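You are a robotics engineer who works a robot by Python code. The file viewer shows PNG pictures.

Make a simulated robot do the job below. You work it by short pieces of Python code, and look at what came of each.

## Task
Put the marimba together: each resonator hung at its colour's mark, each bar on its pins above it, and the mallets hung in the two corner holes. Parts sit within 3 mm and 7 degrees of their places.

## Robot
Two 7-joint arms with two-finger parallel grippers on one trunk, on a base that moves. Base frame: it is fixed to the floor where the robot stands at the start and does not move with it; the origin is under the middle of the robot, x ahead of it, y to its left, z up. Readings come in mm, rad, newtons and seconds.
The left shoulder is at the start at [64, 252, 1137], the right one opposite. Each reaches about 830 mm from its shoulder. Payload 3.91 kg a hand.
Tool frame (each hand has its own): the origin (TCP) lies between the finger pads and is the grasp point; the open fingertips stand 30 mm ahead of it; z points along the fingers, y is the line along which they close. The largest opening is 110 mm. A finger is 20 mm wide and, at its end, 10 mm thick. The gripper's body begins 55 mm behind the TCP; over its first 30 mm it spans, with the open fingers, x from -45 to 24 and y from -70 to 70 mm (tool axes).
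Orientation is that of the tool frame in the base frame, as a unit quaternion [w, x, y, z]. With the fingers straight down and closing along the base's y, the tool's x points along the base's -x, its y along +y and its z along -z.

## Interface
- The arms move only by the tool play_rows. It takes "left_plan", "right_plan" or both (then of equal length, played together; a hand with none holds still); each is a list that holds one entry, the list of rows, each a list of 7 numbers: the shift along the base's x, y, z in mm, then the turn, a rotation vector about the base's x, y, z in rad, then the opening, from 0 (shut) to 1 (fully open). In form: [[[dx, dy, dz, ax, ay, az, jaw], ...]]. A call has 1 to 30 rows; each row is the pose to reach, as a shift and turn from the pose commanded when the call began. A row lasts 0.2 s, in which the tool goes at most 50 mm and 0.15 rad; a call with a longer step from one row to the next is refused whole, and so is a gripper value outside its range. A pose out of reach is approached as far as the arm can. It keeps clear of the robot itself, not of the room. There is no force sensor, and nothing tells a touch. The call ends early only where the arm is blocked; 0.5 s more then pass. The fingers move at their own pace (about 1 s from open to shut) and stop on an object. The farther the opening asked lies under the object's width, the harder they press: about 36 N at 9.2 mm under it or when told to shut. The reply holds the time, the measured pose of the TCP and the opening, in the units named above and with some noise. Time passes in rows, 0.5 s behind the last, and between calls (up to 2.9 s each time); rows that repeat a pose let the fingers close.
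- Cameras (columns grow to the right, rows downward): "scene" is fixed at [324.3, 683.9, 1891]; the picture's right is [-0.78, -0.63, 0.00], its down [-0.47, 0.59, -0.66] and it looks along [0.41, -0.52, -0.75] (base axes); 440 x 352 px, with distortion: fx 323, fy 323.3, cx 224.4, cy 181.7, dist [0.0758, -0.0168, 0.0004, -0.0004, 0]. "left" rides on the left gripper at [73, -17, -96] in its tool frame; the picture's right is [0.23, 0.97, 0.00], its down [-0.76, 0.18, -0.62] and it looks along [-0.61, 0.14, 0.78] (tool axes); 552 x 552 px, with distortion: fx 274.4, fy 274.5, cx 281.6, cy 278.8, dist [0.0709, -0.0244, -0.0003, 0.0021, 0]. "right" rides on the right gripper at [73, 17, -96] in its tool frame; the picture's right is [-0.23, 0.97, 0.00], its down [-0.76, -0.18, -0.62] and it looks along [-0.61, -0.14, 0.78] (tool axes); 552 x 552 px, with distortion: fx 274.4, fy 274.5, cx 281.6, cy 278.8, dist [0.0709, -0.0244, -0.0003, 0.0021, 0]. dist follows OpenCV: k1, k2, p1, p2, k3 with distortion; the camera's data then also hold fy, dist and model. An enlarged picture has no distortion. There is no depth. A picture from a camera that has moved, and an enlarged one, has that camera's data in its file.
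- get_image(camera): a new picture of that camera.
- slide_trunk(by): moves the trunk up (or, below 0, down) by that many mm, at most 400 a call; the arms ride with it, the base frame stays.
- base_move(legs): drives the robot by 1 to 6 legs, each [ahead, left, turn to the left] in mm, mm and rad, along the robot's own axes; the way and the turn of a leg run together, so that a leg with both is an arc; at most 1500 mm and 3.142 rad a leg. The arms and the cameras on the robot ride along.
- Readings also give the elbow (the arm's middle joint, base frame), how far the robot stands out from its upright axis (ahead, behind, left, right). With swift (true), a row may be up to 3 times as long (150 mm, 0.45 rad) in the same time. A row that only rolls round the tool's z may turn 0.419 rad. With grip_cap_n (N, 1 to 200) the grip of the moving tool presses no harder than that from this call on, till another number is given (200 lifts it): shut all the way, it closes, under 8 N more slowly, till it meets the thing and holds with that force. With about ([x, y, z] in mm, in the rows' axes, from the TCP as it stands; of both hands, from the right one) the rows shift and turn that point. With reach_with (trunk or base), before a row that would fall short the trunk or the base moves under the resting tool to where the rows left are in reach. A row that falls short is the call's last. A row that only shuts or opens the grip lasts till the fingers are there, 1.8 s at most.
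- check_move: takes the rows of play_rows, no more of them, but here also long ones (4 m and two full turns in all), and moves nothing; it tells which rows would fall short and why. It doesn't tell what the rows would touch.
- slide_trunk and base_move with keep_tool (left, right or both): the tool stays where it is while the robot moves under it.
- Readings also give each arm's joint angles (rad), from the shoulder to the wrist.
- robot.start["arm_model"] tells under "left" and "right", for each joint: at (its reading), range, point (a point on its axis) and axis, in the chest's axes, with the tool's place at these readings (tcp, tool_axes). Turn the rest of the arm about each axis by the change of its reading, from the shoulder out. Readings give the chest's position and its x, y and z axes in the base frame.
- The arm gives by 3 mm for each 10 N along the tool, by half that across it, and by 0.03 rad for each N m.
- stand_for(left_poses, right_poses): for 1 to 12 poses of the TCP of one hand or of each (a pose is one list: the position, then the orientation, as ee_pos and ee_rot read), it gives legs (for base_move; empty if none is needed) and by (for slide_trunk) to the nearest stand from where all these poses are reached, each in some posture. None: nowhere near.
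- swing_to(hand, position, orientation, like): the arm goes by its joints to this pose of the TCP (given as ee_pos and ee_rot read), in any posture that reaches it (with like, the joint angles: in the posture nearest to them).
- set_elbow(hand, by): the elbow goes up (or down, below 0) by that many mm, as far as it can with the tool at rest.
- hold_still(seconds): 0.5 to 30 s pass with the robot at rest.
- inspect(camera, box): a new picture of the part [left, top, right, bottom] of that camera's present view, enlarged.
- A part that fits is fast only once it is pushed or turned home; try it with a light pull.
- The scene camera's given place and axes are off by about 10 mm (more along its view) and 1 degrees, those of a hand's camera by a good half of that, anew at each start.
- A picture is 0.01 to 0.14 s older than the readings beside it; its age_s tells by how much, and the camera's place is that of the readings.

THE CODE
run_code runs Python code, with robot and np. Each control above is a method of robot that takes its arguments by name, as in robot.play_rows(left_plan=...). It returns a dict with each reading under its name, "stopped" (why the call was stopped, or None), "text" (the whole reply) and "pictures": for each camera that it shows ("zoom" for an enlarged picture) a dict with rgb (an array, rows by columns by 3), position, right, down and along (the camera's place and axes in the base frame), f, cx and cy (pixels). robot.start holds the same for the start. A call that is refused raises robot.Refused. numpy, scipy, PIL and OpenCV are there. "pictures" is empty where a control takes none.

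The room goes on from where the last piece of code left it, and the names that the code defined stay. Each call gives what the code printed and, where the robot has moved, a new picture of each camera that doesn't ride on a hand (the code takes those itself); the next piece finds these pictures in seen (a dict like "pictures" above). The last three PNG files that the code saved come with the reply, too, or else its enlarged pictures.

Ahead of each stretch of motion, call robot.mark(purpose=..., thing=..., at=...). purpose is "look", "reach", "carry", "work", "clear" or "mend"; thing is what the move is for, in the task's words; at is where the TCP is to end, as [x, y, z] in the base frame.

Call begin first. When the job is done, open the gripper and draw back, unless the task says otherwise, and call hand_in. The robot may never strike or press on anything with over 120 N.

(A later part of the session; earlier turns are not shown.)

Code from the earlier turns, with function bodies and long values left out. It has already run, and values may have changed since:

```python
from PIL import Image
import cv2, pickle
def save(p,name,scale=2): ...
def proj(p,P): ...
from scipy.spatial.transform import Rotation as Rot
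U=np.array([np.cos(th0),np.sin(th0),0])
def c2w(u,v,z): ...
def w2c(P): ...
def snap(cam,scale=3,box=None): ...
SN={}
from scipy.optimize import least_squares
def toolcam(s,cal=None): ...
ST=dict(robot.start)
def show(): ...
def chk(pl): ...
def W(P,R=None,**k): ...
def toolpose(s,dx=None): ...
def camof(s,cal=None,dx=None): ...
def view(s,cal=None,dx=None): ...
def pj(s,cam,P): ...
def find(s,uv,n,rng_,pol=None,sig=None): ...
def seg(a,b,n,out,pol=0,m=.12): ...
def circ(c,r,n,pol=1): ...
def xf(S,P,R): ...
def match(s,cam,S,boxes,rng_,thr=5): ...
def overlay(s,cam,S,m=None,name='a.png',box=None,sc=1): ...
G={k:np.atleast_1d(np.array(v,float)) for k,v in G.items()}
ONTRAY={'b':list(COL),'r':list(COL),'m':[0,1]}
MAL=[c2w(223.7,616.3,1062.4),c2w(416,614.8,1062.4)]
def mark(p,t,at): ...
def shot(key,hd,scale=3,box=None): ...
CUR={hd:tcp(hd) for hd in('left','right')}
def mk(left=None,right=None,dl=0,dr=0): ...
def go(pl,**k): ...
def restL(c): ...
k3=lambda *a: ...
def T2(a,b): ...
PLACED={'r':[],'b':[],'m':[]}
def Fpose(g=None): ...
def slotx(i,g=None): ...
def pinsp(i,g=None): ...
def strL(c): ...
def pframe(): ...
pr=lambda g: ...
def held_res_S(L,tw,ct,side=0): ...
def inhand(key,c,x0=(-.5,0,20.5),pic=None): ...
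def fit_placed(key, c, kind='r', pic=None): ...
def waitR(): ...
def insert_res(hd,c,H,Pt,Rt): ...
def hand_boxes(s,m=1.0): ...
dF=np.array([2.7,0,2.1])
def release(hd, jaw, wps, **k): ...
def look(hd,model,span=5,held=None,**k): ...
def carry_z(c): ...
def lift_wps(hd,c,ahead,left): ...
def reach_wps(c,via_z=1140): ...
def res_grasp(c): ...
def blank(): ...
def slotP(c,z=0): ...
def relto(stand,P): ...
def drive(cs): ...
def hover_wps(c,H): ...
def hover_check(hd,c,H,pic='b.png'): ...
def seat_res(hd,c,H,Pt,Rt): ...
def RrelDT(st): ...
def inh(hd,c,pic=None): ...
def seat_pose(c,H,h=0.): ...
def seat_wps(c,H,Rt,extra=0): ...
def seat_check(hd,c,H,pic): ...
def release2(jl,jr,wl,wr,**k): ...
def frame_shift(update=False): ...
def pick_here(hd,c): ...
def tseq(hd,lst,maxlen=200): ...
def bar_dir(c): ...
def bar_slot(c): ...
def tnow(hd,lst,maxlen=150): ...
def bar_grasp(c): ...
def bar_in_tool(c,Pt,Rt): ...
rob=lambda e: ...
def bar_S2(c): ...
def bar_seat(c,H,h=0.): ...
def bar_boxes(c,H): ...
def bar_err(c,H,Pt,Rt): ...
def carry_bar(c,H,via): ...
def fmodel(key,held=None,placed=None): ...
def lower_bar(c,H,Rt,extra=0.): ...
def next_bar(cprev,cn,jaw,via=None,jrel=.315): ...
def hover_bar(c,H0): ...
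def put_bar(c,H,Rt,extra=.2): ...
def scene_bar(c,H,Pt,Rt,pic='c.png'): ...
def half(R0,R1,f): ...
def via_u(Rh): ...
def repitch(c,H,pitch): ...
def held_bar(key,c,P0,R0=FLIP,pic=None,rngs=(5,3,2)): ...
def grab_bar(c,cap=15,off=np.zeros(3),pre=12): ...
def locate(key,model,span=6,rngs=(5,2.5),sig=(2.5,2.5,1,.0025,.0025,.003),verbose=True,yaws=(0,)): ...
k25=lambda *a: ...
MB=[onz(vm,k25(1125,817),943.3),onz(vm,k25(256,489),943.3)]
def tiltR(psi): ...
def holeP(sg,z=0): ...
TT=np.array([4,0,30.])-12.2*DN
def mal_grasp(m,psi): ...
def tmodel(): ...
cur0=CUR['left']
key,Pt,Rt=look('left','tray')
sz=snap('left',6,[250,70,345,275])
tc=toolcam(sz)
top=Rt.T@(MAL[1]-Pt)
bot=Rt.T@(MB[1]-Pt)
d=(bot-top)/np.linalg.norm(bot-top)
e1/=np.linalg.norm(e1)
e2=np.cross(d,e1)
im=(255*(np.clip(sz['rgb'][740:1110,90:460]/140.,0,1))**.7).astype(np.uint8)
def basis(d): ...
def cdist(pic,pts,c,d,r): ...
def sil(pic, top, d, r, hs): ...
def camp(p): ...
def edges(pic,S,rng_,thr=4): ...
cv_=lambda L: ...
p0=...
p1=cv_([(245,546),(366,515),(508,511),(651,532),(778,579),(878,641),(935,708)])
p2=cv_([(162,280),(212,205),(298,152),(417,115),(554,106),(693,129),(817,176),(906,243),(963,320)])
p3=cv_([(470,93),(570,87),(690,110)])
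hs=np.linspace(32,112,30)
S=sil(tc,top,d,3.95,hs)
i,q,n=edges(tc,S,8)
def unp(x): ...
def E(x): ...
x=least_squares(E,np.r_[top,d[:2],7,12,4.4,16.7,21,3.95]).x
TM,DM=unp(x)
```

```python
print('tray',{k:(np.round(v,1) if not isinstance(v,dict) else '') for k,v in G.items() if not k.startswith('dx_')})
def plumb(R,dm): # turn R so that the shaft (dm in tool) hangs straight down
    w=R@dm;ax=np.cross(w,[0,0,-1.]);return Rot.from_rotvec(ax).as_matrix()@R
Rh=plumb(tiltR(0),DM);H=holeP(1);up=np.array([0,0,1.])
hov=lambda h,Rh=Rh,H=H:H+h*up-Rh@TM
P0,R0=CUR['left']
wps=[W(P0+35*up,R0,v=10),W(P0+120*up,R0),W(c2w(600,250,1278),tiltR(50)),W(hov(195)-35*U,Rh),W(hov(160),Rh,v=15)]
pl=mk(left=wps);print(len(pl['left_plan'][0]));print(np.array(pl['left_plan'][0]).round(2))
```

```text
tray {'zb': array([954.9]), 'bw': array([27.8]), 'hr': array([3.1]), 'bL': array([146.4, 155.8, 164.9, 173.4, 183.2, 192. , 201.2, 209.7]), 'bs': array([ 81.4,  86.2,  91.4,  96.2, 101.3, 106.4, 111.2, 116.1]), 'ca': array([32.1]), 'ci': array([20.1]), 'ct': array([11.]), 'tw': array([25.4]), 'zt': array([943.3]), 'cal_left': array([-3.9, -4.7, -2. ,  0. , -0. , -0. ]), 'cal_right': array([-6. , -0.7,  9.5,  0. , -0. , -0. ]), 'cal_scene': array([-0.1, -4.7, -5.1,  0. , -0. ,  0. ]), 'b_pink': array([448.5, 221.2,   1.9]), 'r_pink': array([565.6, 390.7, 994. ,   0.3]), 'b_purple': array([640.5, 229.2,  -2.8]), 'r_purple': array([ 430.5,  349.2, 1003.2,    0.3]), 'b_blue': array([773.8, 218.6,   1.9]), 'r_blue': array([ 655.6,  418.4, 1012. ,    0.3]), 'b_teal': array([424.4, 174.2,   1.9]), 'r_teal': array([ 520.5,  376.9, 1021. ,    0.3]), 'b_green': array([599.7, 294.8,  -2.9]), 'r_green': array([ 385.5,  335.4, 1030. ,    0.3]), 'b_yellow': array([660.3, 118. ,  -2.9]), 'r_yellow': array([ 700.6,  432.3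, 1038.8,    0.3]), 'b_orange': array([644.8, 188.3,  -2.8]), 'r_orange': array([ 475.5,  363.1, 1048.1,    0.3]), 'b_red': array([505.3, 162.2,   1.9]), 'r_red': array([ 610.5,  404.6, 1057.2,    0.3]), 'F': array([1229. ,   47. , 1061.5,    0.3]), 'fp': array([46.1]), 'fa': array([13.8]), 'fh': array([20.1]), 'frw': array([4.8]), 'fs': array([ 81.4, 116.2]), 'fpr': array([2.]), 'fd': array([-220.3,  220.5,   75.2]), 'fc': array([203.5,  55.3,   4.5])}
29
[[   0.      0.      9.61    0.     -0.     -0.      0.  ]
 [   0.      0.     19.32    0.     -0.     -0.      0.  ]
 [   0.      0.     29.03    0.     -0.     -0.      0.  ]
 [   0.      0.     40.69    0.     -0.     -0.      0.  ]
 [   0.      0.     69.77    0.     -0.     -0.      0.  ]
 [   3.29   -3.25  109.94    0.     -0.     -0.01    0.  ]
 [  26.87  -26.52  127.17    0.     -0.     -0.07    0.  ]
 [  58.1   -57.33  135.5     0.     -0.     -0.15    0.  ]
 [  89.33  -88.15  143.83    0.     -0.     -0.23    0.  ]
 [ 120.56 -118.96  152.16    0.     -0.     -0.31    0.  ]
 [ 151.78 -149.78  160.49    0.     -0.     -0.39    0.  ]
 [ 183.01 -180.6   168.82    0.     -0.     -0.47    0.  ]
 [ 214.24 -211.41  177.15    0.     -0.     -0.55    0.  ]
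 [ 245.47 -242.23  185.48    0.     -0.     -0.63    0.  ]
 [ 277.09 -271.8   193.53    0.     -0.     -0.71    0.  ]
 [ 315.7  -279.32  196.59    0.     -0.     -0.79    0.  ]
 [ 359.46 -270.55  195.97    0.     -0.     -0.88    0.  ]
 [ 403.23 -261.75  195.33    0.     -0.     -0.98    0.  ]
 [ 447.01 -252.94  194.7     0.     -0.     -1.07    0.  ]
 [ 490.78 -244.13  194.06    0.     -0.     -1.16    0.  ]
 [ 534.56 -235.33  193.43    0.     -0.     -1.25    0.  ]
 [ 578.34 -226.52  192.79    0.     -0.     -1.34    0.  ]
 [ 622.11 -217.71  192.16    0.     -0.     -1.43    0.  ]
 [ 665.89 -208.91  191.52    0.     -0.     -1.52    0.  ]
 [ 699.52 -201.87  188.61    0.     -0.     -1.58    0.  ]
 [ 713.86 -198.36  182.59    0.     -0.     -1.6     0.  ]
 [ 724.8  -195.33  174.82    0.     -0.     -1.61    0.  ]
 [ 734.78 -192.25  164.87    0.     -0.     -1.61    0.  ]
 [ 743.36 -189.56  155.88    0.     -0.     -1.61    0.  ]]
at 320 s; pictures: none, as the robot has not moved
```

```python
t=robot.check_move(**pl)['text'];print(t)
if t.startswith('every row is in reach'):
    mark('carry','mallet',hov(160))
    r=go(pl);show()
    s=shot('M1h','left');save(s,'a.png',0.6)
    ss=snap('scene',6,[88,78,161,136]);SN['M1s']=ss;save(ss,'b.png',2)
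```

```text
every row is in reach
left 29 rows; reading - plan [-1.93  1.63 -0.69] [-3.4  -5.97 -4.89] w 22.7 t 327.2
t 327.2 base [ 457.14 -283.63   12.14] chest [976.5, -483.5, 1235.3]
left [1394.9  159.6 1236.2] c [1061.05  206.81 1236.2 ] yaw -0.18 z [0.4555, 0.1375, -0.8796] w 22.7 q [1.899, 0.531, -0.976, 0.806, 1.161, -1.569, -0.021] elb [ 695.67  169.74 1269.1 ]
right [1448.5 -344.7 1191.2] c [ 961.15 -290.39 1191.2 ] yaw -67.12 z [-0.0014, -0.0126, -0.9999] w 39.1 q [2.304, 0.421, -1.806, 1.513, 2.009, -1.583, 2.424] elb [ 838.58 -570.65 1371.4 ]
at 327 s; pictures: scene, a.png, b.png
```

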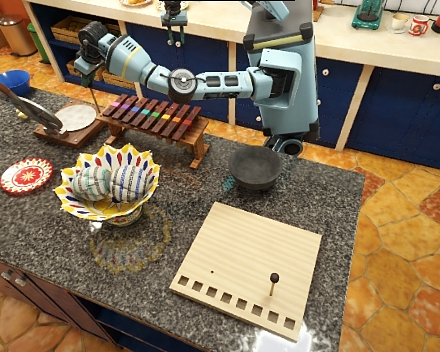

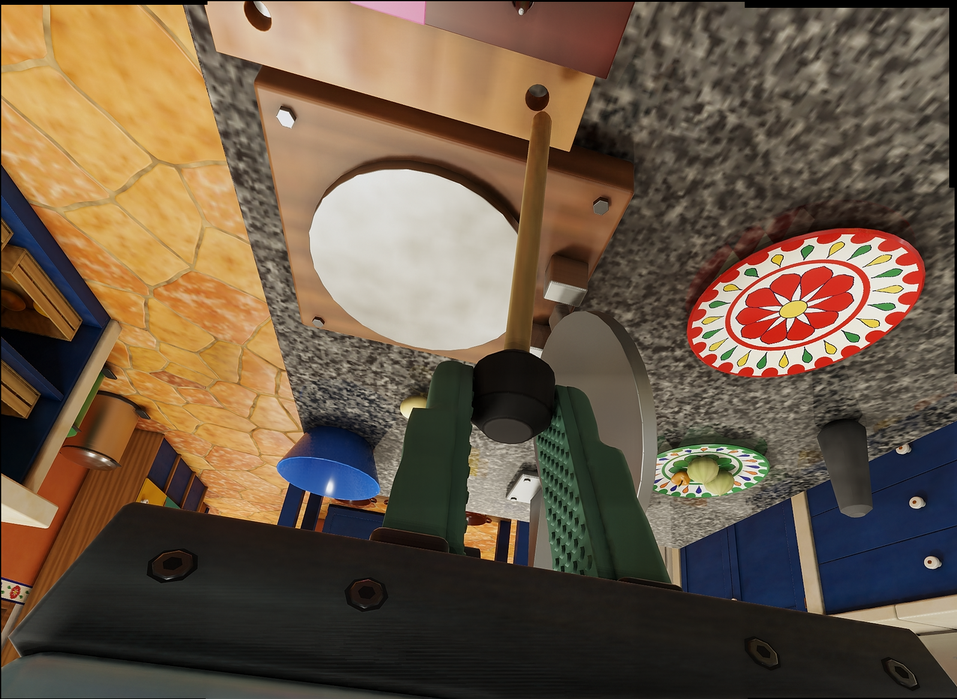

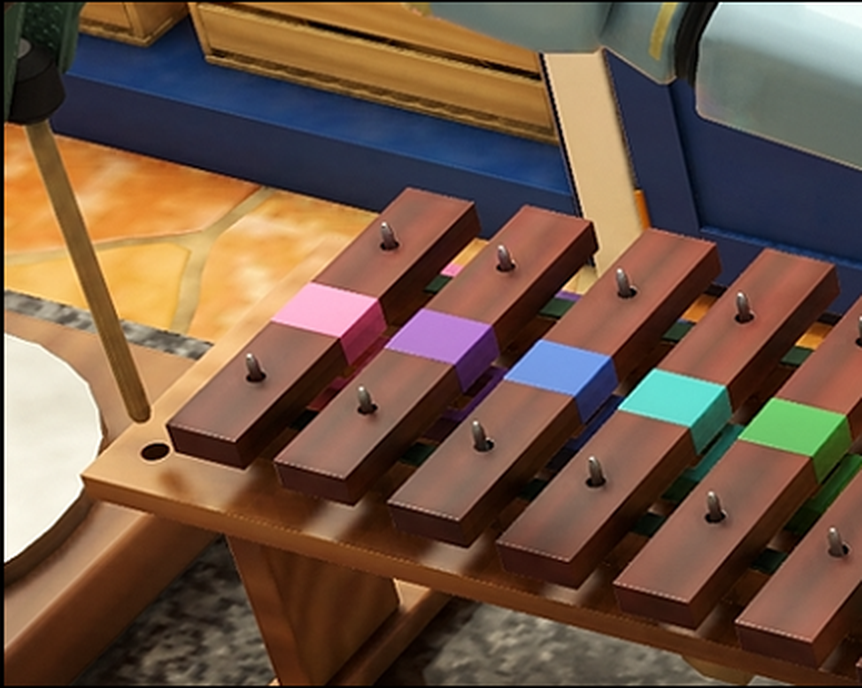

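```python
cur0=CUR['left']
def malbox(TM,DM,L=145):
    e1,e2=basis(DM);Rm=np.c_[e1,e2,DM]
    return [(TM+11.5*DM,Rm,np.array([13,13,12.5])),(TM+L/2*DM,Rm,np.array([5,5,L/2+1]))]
key,Pt,Rt=look('left','frame',held=malbox(TM,DM))
print('plan',cur0[0],'vision',Pt,'dR',Rot.from_matrix(Rt@cur0[1].T).as_rotvec()*1000)
s=SN[key];overlay(s,camof(s,dx=G['dx_'+key]),s['S'],s['m'],'a.png',box=[300,0,1200,350],sc=1.5)
sz=snap('left',6,[262,30,352,275]);sz['w']=ST['left_width'];SN['M1hz']=sz;save(sz['rgb'][:420],'b.png',2)
ss=snap('scene',6,[70,72,143,130]);SN['M1s']=ss;save(ss,'c.png',2.5)
print('top',Pt+Rt@TM-H,'dir',(Rt@DM).round(4).tolist())
```

```text
L88 coarse 7.9/1.9 29 med 0.55 out 0.17 dx [-2.11 -0.56  0.02] [ 1.    0.36 -3.27]
plan [1396.83  157.97 1236.89] vision [1393.47  159.56 1236.09] dR [-0.95 -2.22 -6.45]
top [ -3.3    1.52 159.22] dir [0.0022, -0.001, -1.0]
at 327 s; pictures: a.png, b.png, c.png
```

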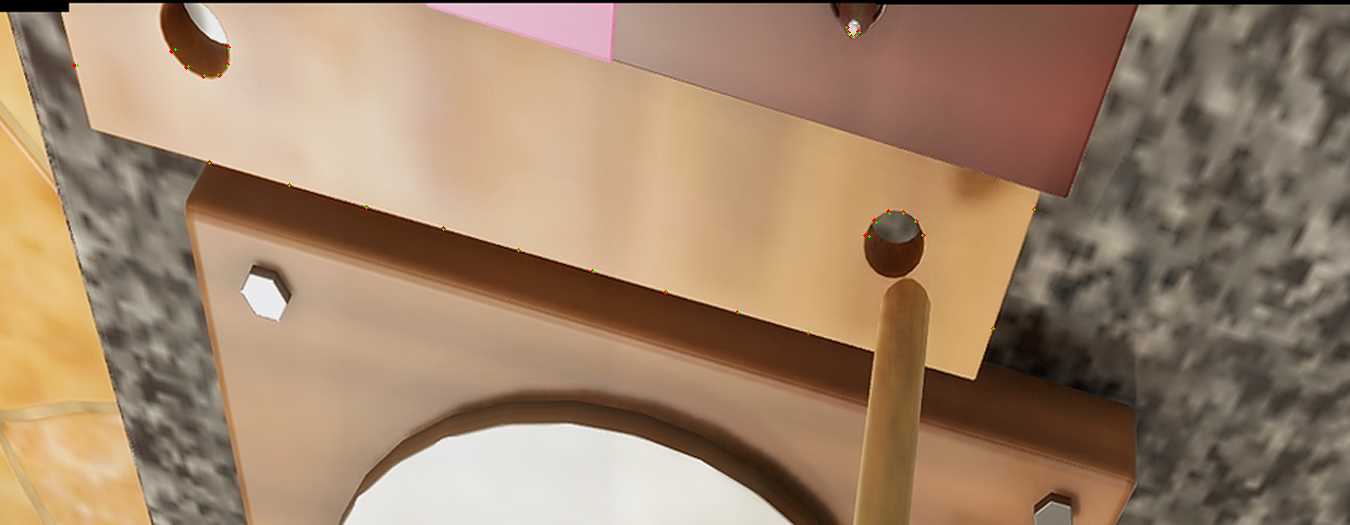

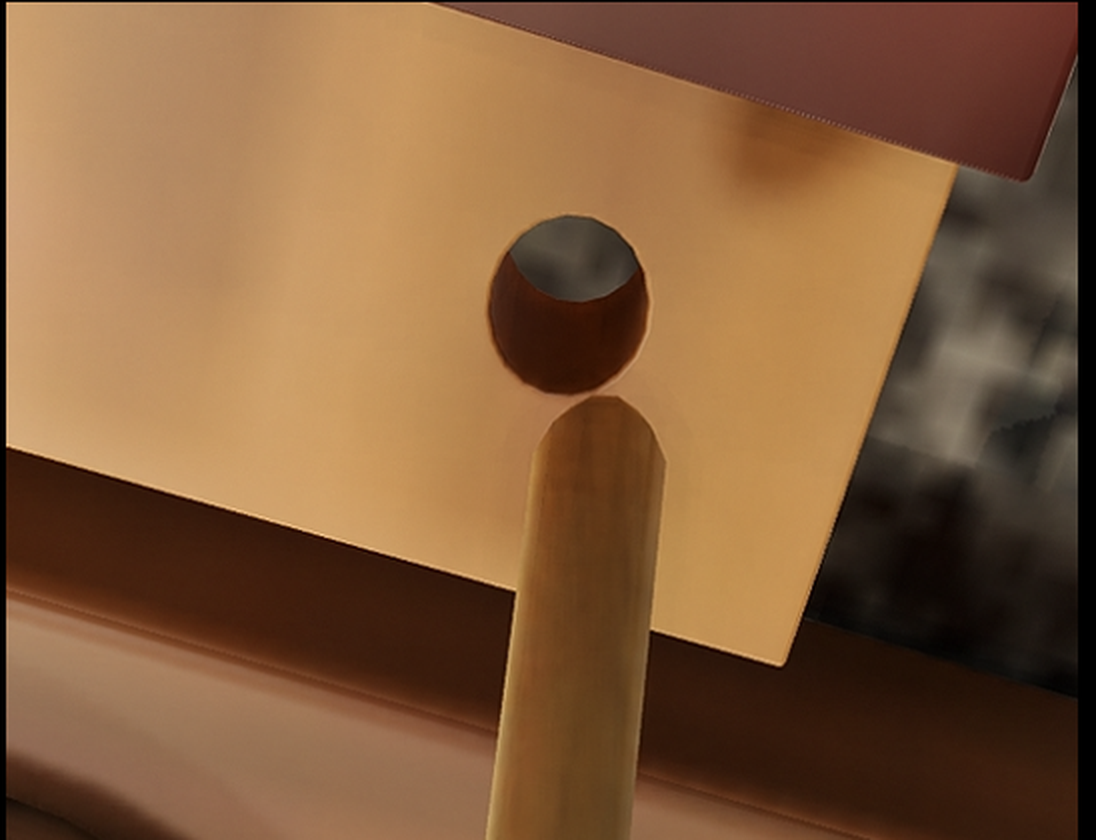

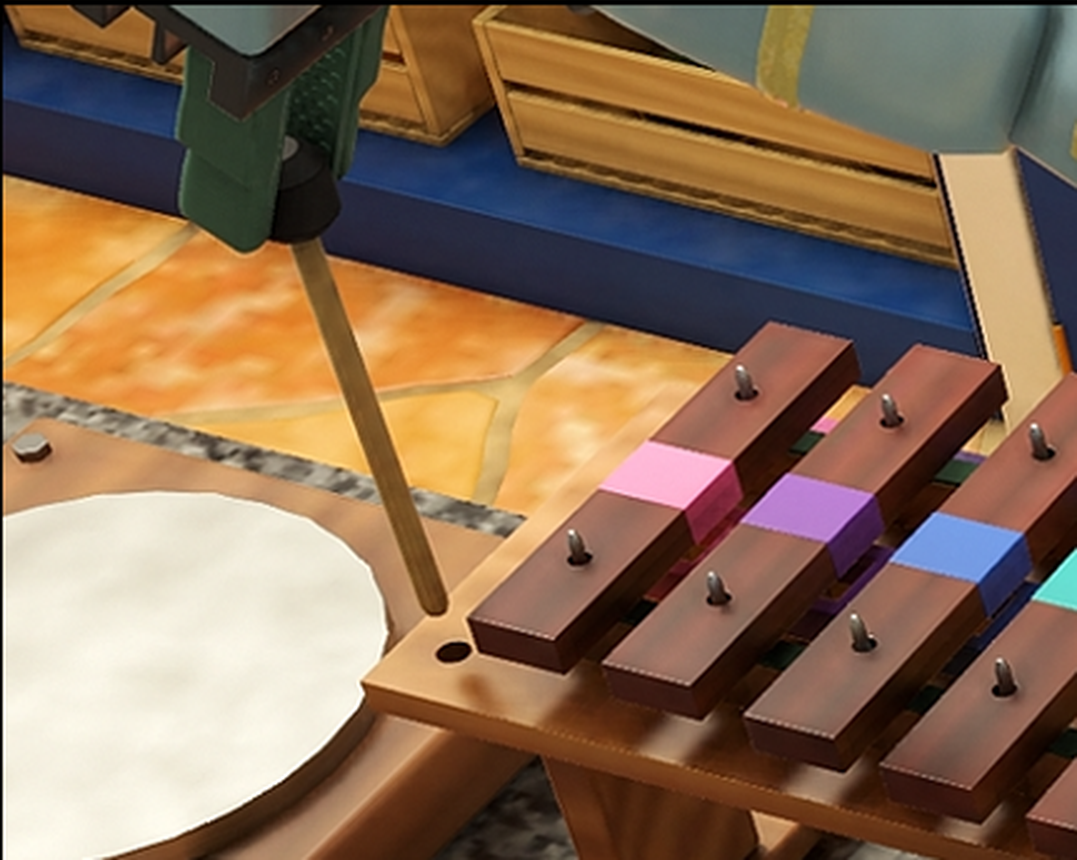

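```python
def deck_S(sg):
    Pf,Rf=Fpose();x1=G['fd'][1];y1=G['fd'][2];fc=G['fc']
    X=[circ((fc[0],g*fc[1],0),fc[2],28,1) for g in(sg,-sg)]
    X+=[seg((x1,-y1+3,0),(x1,y1-3,0),50,(1,0,0))]+[seg((190,g*y1,0),(x1-2,g*y1,0),12,(0,g,0)) for g in(-1,1)]
    S=xf(np.vstack(X),Pf,Rf);S[56:,9]=0;return S
def mfit(sg,tag,TM0,DM0,L=141,hole_scene=True,sb=[70,72,143,130],hb=[100,0,400,270],pics=True):
    sh=snap('left',4,hb);sh['w']=ST['left_width'];ss=snap('scene',6,sb);SN[tag+'h']=sh;SN[tag+'s']=ss
    H=holeP(sg);tc=toolcam(sh);SD=deck_S(sg);sv=view(ss)
    x=np.r_[np.zeros(6),TM0,DM0[:2],np.zeros(3),0.]
    Pr,Rr=toolpose(sh);x[:3]=CUR['left'][0]-Pr
    def U_(x):
        Pt,Rt=toolpose(sh,x[:6]);t,d=unp(x[6:11]);return Pt,Rt,t,d
    # scene camera's local offset, from the frame's own edges
    F=G['F'].copy();G['F']=F+np.r_[dF,0];SN['Sx']=ss;Sf,Bf=fmodel('Sx')(G);G['F']=F
    cs=camof(ss);Sf=Sf[np.linalg.norm(Sf[:,:3]-H,axis=1)<170]
    if hole_scene: Sf=np.vstack([Sf,xf(SD[:28],dF,np.eye(3))])
    i0,q0,n0=match(ss,cs,Sf,Bf,3)
    for it,rg in enumerate((9,4,2.5)):
        Pt,Rt,t,d=U_(x);hgt=(Pt+Rt@t-H)[2];hmax=min(L-12,hgt-4)
        B=[(Pt+Rt@c,Rt@R_,hs_) for c,R_,hs_ in malbox(t,d,L-2)]+[b for b in fmodel(tag+'h')(G)[1] if b[0][2]>H[2]+5]
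        B[1]=(B[1][0],B[1][1],np.array([4.2,4.2,B[1][2][2]]))
        i1,q1,n1=match(sh,camof(sh,dx=x[:6]),SD,B,rg)
        hs=np.linspace(34,hmax,36);i2,q2,n2=edges(tc,sil(tc,t,d,3.93,hs),rg)
        hs3=np.linspace(34,hmax-(0 if hole_scene else 8),36)
        S3=lambda x:(lambda Pt,Rt,t,d:sil(sv,Pt+Rt@t+dF+x[11:14],Rt@d,3.93+x[14],hs3))(*U_(x))
        i3,q3,n3=edges(sv,S3(x),rg*.7)
        def parts(x):
            Pt,Rt,t,d=U_(x)
            return [((pj(sh,camof(sh,dx=x[:6]),SD[i1,:3])-q1)*n1).sum(1),((pj(tc,camp(tc),sil(tc,t,d,3.93,hs)[i2,:3])-q2)*n2).sum(1),
                    ((pj(ss,cs,S3(x)[i3,:3])-q3)*n3).sum(1),((pj(ss,cs,Sf[i0,:3]+x[11:14])-q0)*n0).sum(1)]
        E=lambda x:np.r_[np.concatenate([rob(e) for e in parts(x)]),x[:6]/[2.5,2.5,1,.0025,.0025,.003],(x[6:9]-TM0)/.25,(x[9:11]-DM0[:2])/.01,x[11:14]/.7,x[14]/.3]
        x=least_squares(E,x,x_scale=[1,1,1,.003,.003,.003,1,1,1,.003,.003,1,1,1,1]).x
    Pt,Rt,t,d=U_(x);top=Pt+Rt@t;w=Rt@d;Rf=Fpose()[1]
    print([(len(e),round(float(np.median(np.abs(e))),2)) for e in parts(x)],'dx',x[:3],x[3:6]*1000,'scene off',x[11:])
    print('in tool',t,d.round(4).tolist(),'lean mrad (frame)',(Rf.T@w)[:2]*1000)
    print('top-hole',Rf.T@(top-H),'tip-hole',Rf.T@(top+L*w-H),'axis at deck',Rf.T@(top+(top-H)[2]/-w[2]*w-H))
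    if pics:
        im=overlay(sh,camof(sh,dx=x[:6]),SD,(i1,q1),None)
        for p in proj(tc,sil(tc,t,d,3.93,np.r_[hs,L-6,L])[:,:3]): cv2.circle(im,(int(round(p[0])),int(round(p[1]))),1,(0,255,0),-1)
        cv2.circle(im,tuple(int(round(a)) for a in proj(tc,t+L*d)),2,(255,0,255),-1);Image.fromarray(im).save('a.png')
        Sx=np.vstack([S3(x)[:,:3],Sf[i0,:3]+x[11:14],(top+L*w+dF+x[11:14])[None]]);im=cv2.resize(ss['rgb'],None,fx=3,fy=3,interpolation=cv2.INTER_CUBIC)
        for p in pj(ss,cs,Sx): cv2.circle(im,tuple(int(round((a+.5)*3-.5)) for a in p),1,(0,255,0),-1)
        Image.fromarray(im).save('b.png')
    CUR['left']=(Pt,Rt);return Pt,Rt,t,d
Pt,Rt,t1,d1=mfit(1,'M1a',TM,DM)
```

```text
[(94, 0.12), (72, 0.27), (72, 0.08), (54, 0.09)] dx [-1.83 -0.77 -0.6 ] [2.5  0.99 0.5 ] scene off [-0.03 -0.11 -0.01 -0.26]
in tool [-1.57  0.53 18.31] [0.47, -0.0012, 0.8827] lean mrad (frame) [3.51 0.5 ]
top-hole [ -2.42   2.26 158.6 ] tip-hole [-1.93  2.33 17.6 ] axis at deck [-1.87  2.34  0.  ]
at 327 s; pictures: a.png, b.png
```

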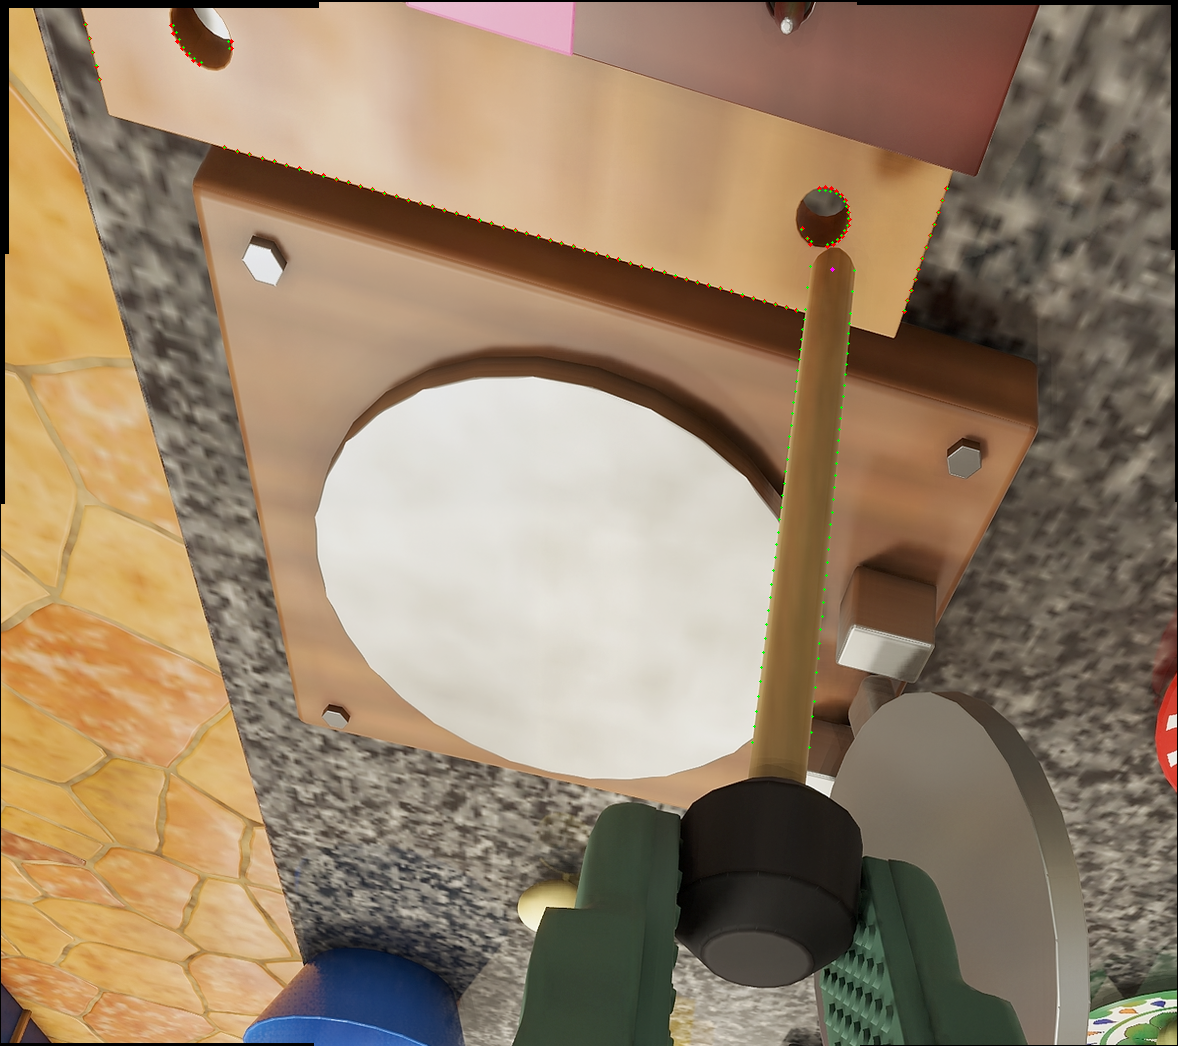

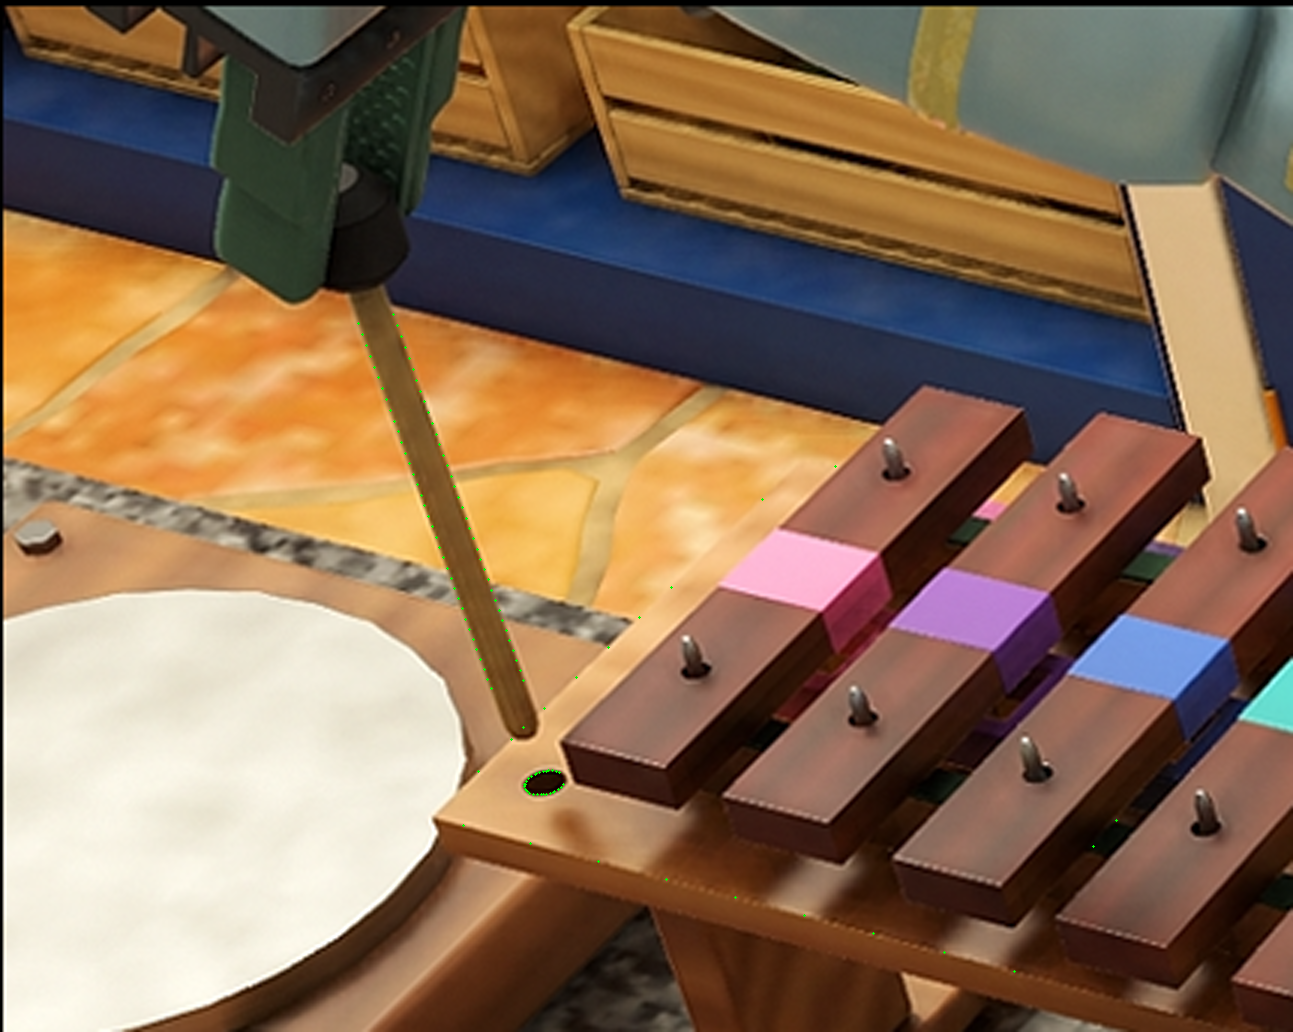

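```python
TM,DM=t1,d1
Rh=plumb(Rt,DM);H=holeP(1);hv=lambda h:H+h*up-Rh@TM
pl=mk(left=[W(hv(150),Rh,v=5,r=2),W(hv(128),Rh,v=6,r=2),W(hv(70),Rh,v=18)]);chk(pl)
mark('carry','mallet',hv(24))
r=go(pl)
Pt,Rt,t1,d1=mfit(1,'M1b',TM,DM,hole_scene=False,hb=[120,0,400,270],sb=[76,82,149,140])
```

```text
[10] every row is in reach
left 10 rows; reading - plan [ 1.9  -0.16  0.69] [ 0.64 -5.14  0.75] w 22.7 t 329.6
[(54, 0.04), (65, 0.12), (72, 0.06), (30, 0.21)] dx [-2.02 -2.14 -1.33] [-0.54  0.52  0.69] scene off [-0.   -0.03 -0.06 -0.29]
in tool [-1.73  0.49 18.39] [0.4588, 0.0003, 0.8886] lean mrad (frame) [17.22 -0.39]
top-hole [-0.91 -0.01 70.45] tip-hole [  1.52  -0.06 -70.53] axis at deck [ 0.3  -0.03  0.  ]
at 330 s; pictures: scene, a.png, b.png
```

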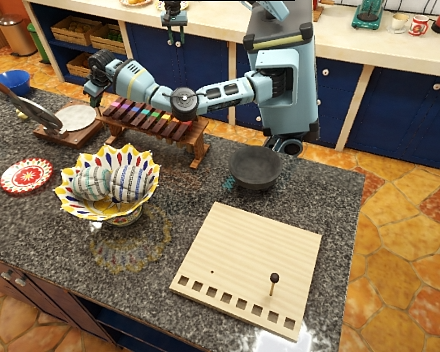

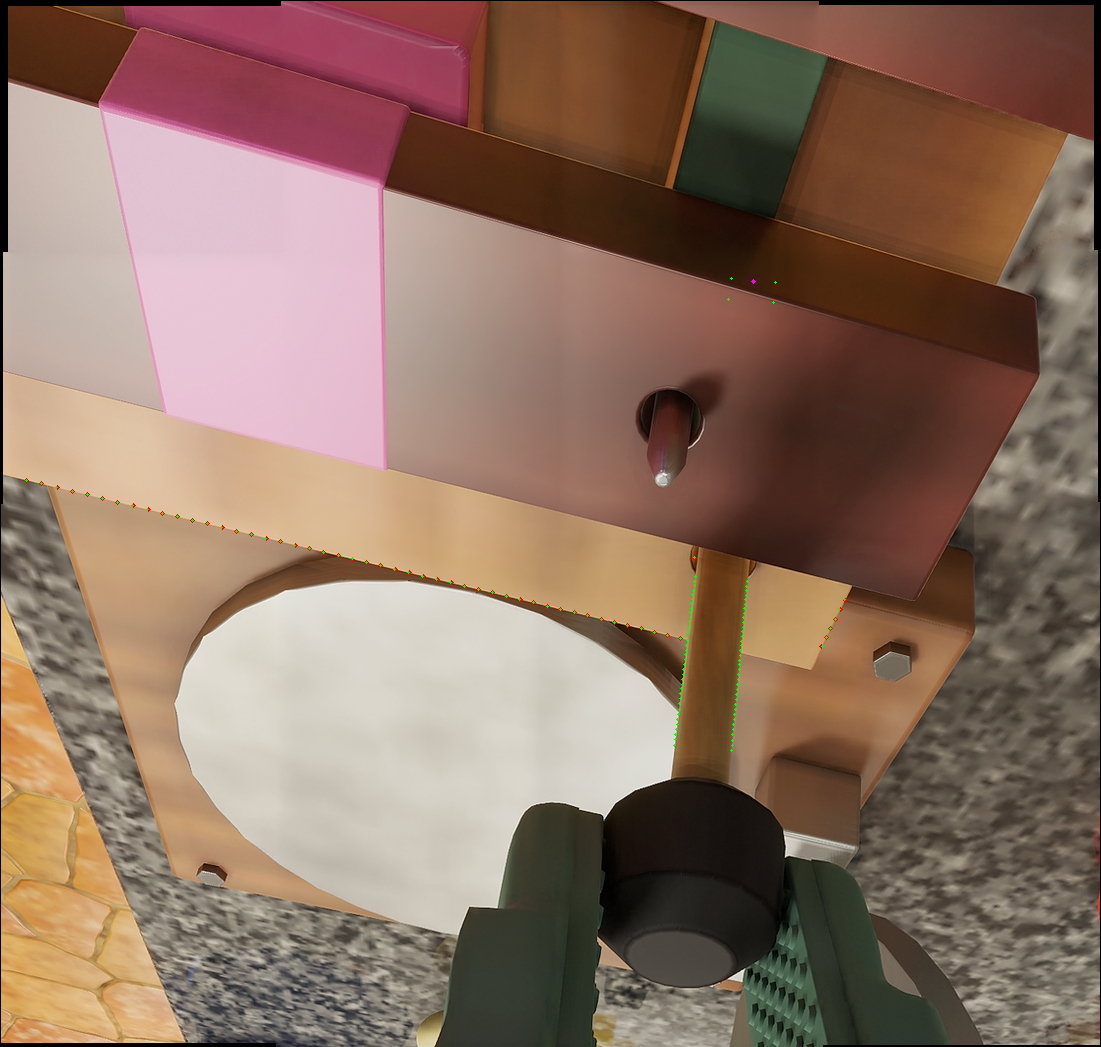

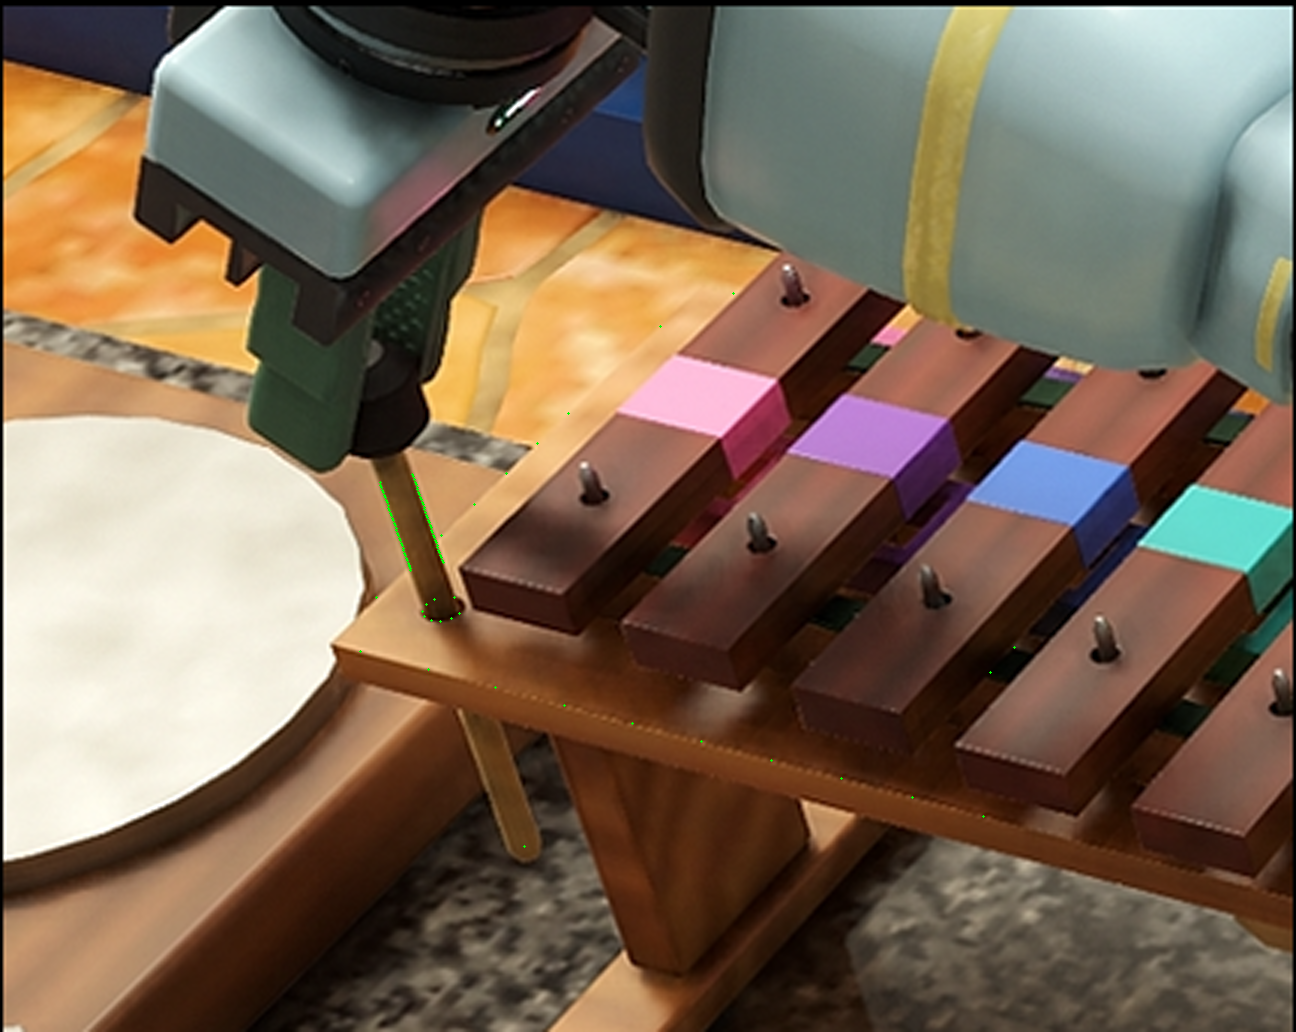

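```python
show()
Pt,Rt=CUR['left'];print('cam',w2c(Pt+Rt@[73,-17,-96]),'wrist',w2c(Pt+Rt@[0,0,-250]))
s=snap('scene',3,[60,10,300,180]);save(s,'a.png',1.5)
```

```text
t 329.6 base [ 457.14 -283.63   12.14] chest [976.5, -483.4, 1235.2]
left [1398.7  157.8 1147.6] c [1064.13  203.95 1147.6 ] yaw -0.12 z [0.4529, 0.1415, -0.8802] w 22.7 q [1.703, 0.599, -0.958, 0.972, 1.134, -1.456, 0.045] elb [ 680.24  194.71 1212.1 ]
right [1448.5 -344.6 1191.2] c [ 961.18 -290.3  1191.2 ] yaw -67.12 z [-0.0032, -0.0117, -0.9999] w 39.1 q [2.304, 0.421, -1.806, 1.513, 2.009, -1.583, 2.424] elb [ 838.45 -572.08 1369.1 ]
cam [ 951.36  188.12 1197.25] wrist [ 942.7   205.24 1367.44]
at 330 s; pictures: a.png
```

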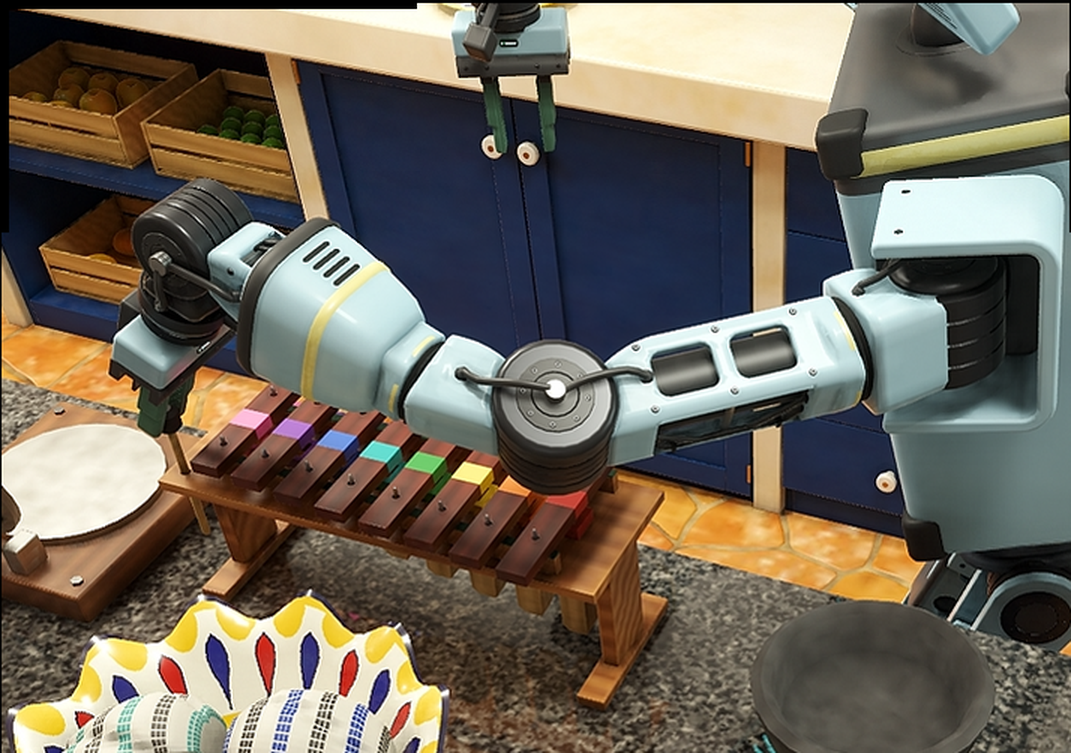

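```python
TM,DM=t1,d1
Pt,Rt=CUR['left'];Rh=Rt;hv=lambda h:H+h*up-0.3*U-Rh@TM
pl=mk(left=[W(hv(36),Rh,v=14,r=2),W(hv(23.5),Rh,v=5)]);chk(pl)
r=go(pl);show()
key,Pt,Rt=look('left','frame',held=malbox(TM,DM))
print('top-hole',Fpose()[1].T@(Pt+Rt@TM-H))
ss=snap('scene',6,[80,88,153,146]);save(ss,'b.png',2.5);save(SN[key],'a.png',.6)
```

```text
[6] every row is in reach
left 6 rows; reading - plan [ 1.76 -0.26 -0.86] [ 2.88 -0.04  1.79] w 22.7 t 331.2
t 331.2 base [ 457.14 -283.63   12.14] chest [976.1, -483.4, 1235.7]
left [1398.   157.6 1099.5] c [1063.4   203.97 1099.5 ] yaw -0.15 z [0.4526, 0.1434, -0.8801] w 22.7 q [1.621, 0.625, -0.99, 1.016, 1.138, -1.372, 0.07] elb [ 676.21  197.23 1188.8 ]
right [1448.5 -344.5 1191. ] c [ 961.21 -290.2  1191.  ] yaw -67.12 z [-0.0014, -0.0126, -0.9999] w 39.1 q [2.3, 0.419, -1.806, 1.513, 2.009, -1.583, 2.423] elb [ 840.63 -573.49 1369.4 ]
L89 coarse 7.2/1.8 21 med 0.42 out 0.14 dx [-1.24  0.6  -1.6 ] [1.42 0.85 0.98]
top-hole [-0.34 -1.   21.69]
at 331 s; pictures: scene, b.png, a.png
```

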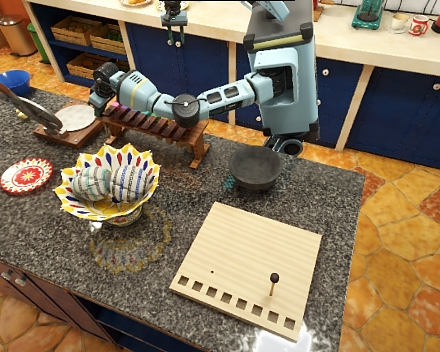

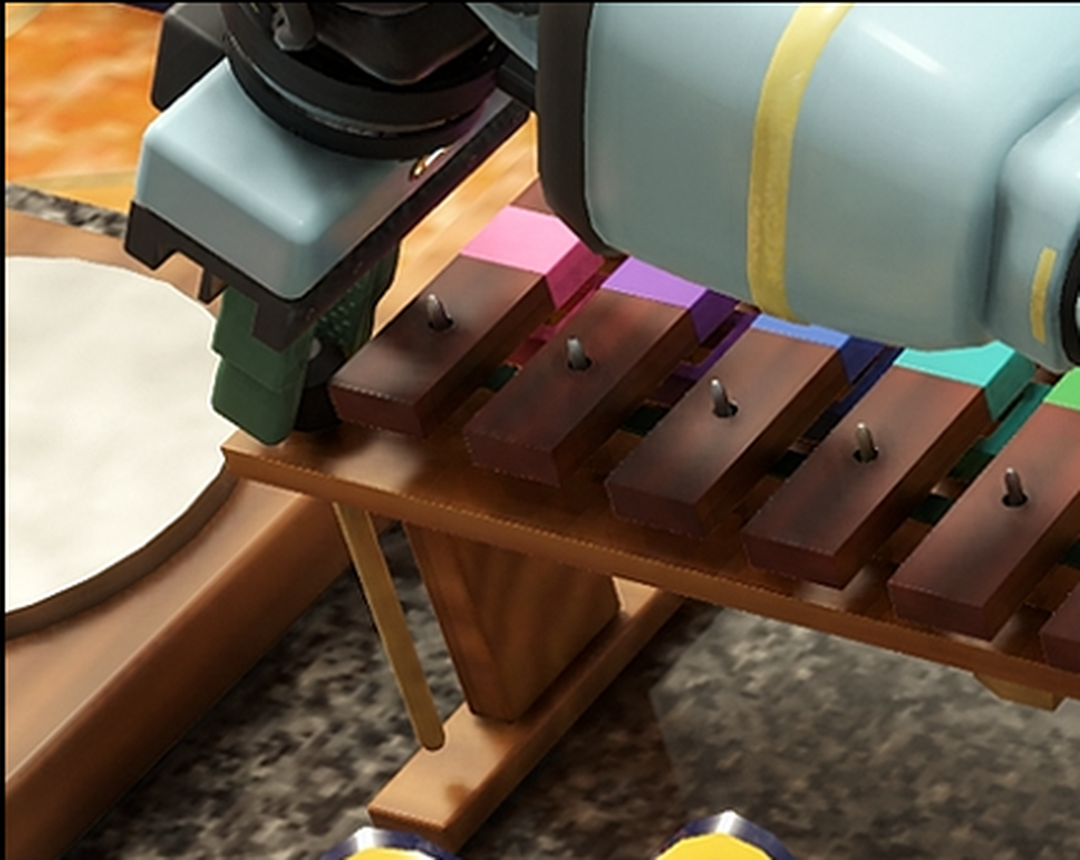

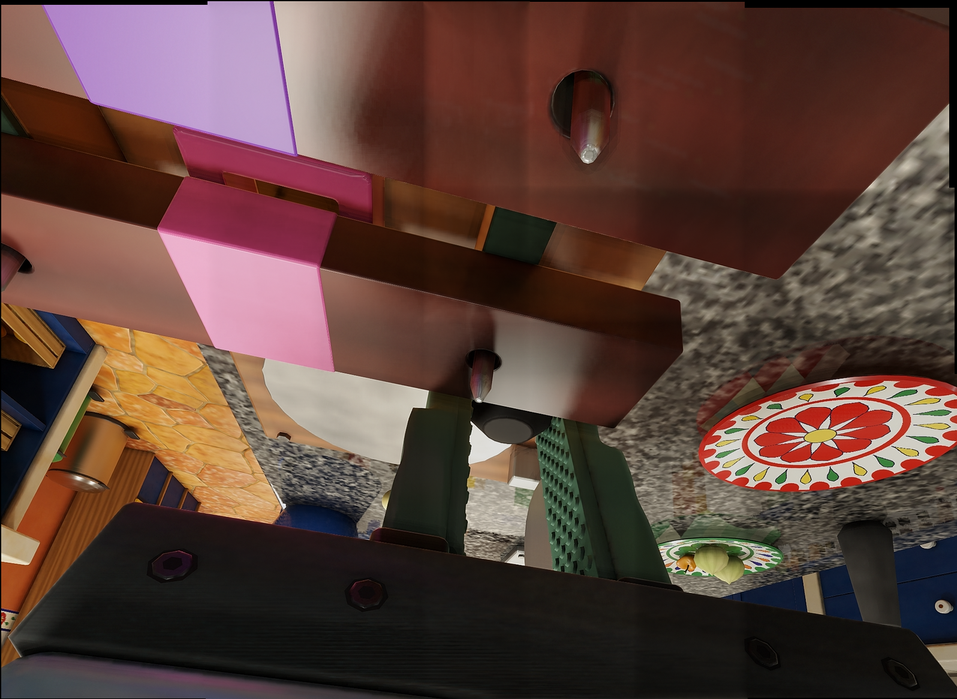

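```python
P0,R0=CUR['left']
m=0;Pg,Rg=mal_grasp(0,107);zt=Rg[:,2]
wps=[W(P0+35*up-5*U,R0,v=20),W(P0+110*up-40*U,R0),W(c2w(620,360,1215),tiltR(58)),W(Pg-85*zt,Rg),W(Pg-24*zt,Rg,v=20)]
pl=release('left',.39,wps);print(len(pl['left_plan'][0]));print(robot.check_move(**pl)['text'])
print(w2c(Pg-24*zt))
```

```text
28
every row is in reach
[ 227.31  597.5  1102.21]
at 331 s; pictures: scene
```

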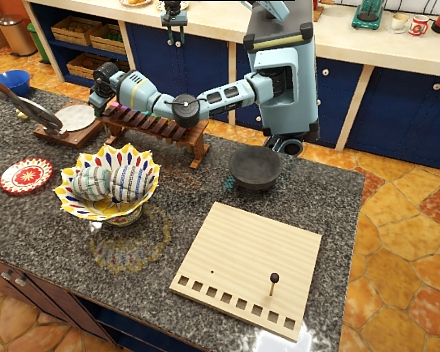

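```python
mark('clear','mallet',P0+110*up-40*U)
r=go(release('left',.39,wps[:2]));PLACED['m'].append(1)
ss=snap('scene',6,[80,88,153,146]);save(ss,'b.png',2)
pl=mk(left=wps[2:]);t=robot.check_move(**pl)['text'];print(t)
if t.startswith('every row is in reach') and ST['left_width']>38:
    mark('reach','mallet',Pg)
    r=go(pl);show()
    key,Pt,Rt=look('left','tray');print('top in tool',Rt.T@(MAL[0]-Pt),'wanted',TT+[0,0,24])
    save(SN[key],'a.png',.6)
```

```text
left 6 rows; reading - plan [1.13 0.93 2.24] [ 0.38 -1.51  0.39] w 42.7 t 333.0
every row is in reach
left 24 rows; reading - plan [0.88 2.35 2.09] [  4.7  -11.08  -6.39] w 42.7 t 338.2
t 338.2 base [ 457.14 -283.63   12.14] chest [976.3, -483.7, 1235.4]
left [ 483.3  285.  1104.3] c [ 228.85  599.48 1104.3 ] yaw 106.99 z [-0.2531, 0.393, -0.884] w 42.7 q [1.752, 2.211, -1.44, 1.101, 1.323, -1.237, 0.581] elb [ 205.1   210.96 1250.2 ]
right [1448.5 -344.9 1191.3] c [ 961.09 -290.58 1191.3 ] yaw -67.12 z [-0.0032, -0.0117, -0.9999] w 39.1 q [2.304, 0.421, -1.806, 1.513, 2.009, -1.583, 2.423] elb [ 840.63 -573.49 1369.4 ]
L90 coarse 7.6/1.4 137 med 0.28 out 0.01 dx [ 4.24 -1.6  -0.28] [ 2.7   0.74 -0.75]
top in tool [-2.62  4.04 45.6 ] wanted [-1.73  0.   43.23]
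at 338 s; pictures: scene, b.png, a.png
```

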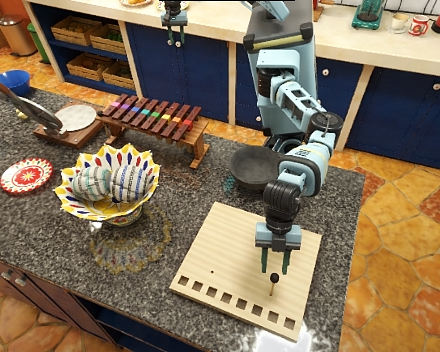

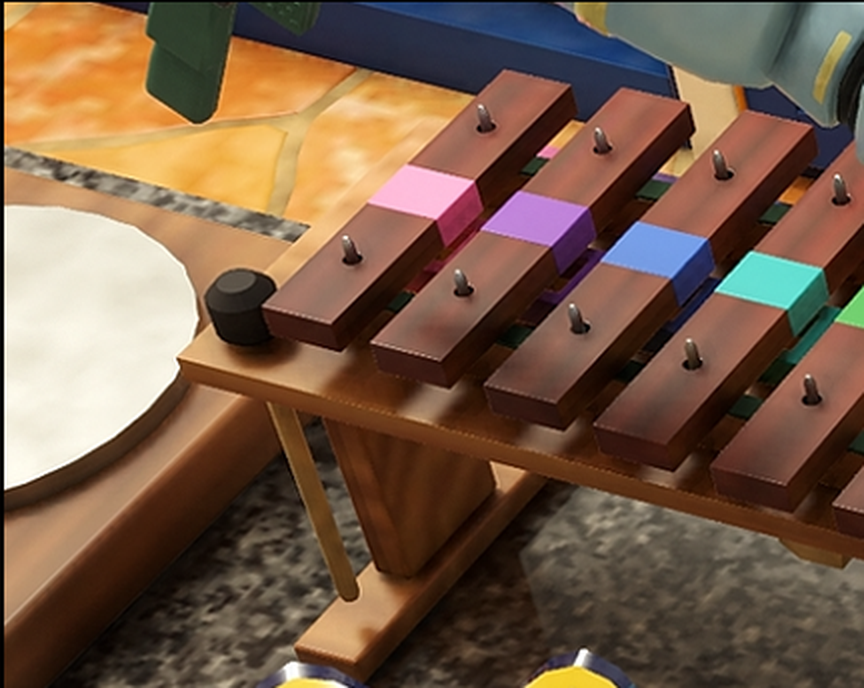

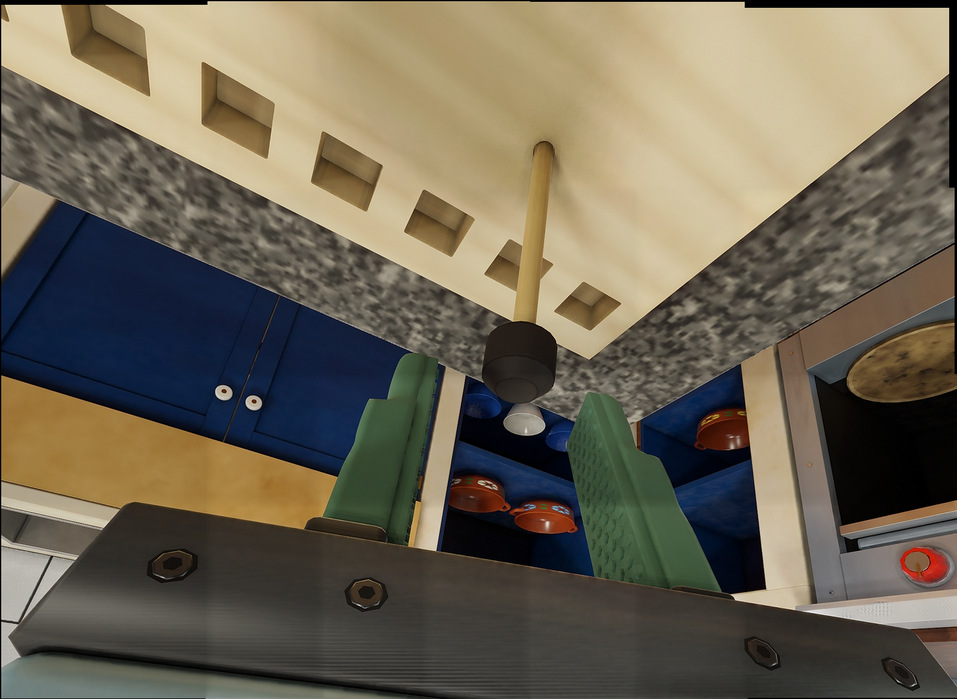

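```python
def headS(t,d):
    e1,e2=basis(d);out=[]
    for h,r_ in[(0,7),(4.95,12),(18,12)]:
        a=np.linspace(0,2*np.pi,48,endpoint=False);o=np.cos(a)[:,None]*e1+np.sin(a)[:,None]*e2
        out.append(np.c_[t+h*d+r_*o,np.cross(d,o),o,np.zeros(48)])
    return out
sz=snap('left',6,[250,70,345,250]);sz['w']=ST['left_width'];tc=toolcam(sz)
top=Rt.T@(MAL[0]-Pt);bot=Rt.T@(MB[0]-Pt);d=(bot-top)/np.linalg.norm(bot-top)
im=(255*(sz['rgb']/255.)**.6).astype(np.uint8).copy()
for p in proj(tc,np.vstack(headS(top,d)+[sil(tc,top,d,3.93,np.linspace(35,120,20))])[:,:3]): cv2.circle(im,(int(round(p[0])),int(round(p[1]))),1,(0,255,0),-1)
Image.fromarray(im).save('a.png')
```

```text
at 338 s; pictures: a.png
```

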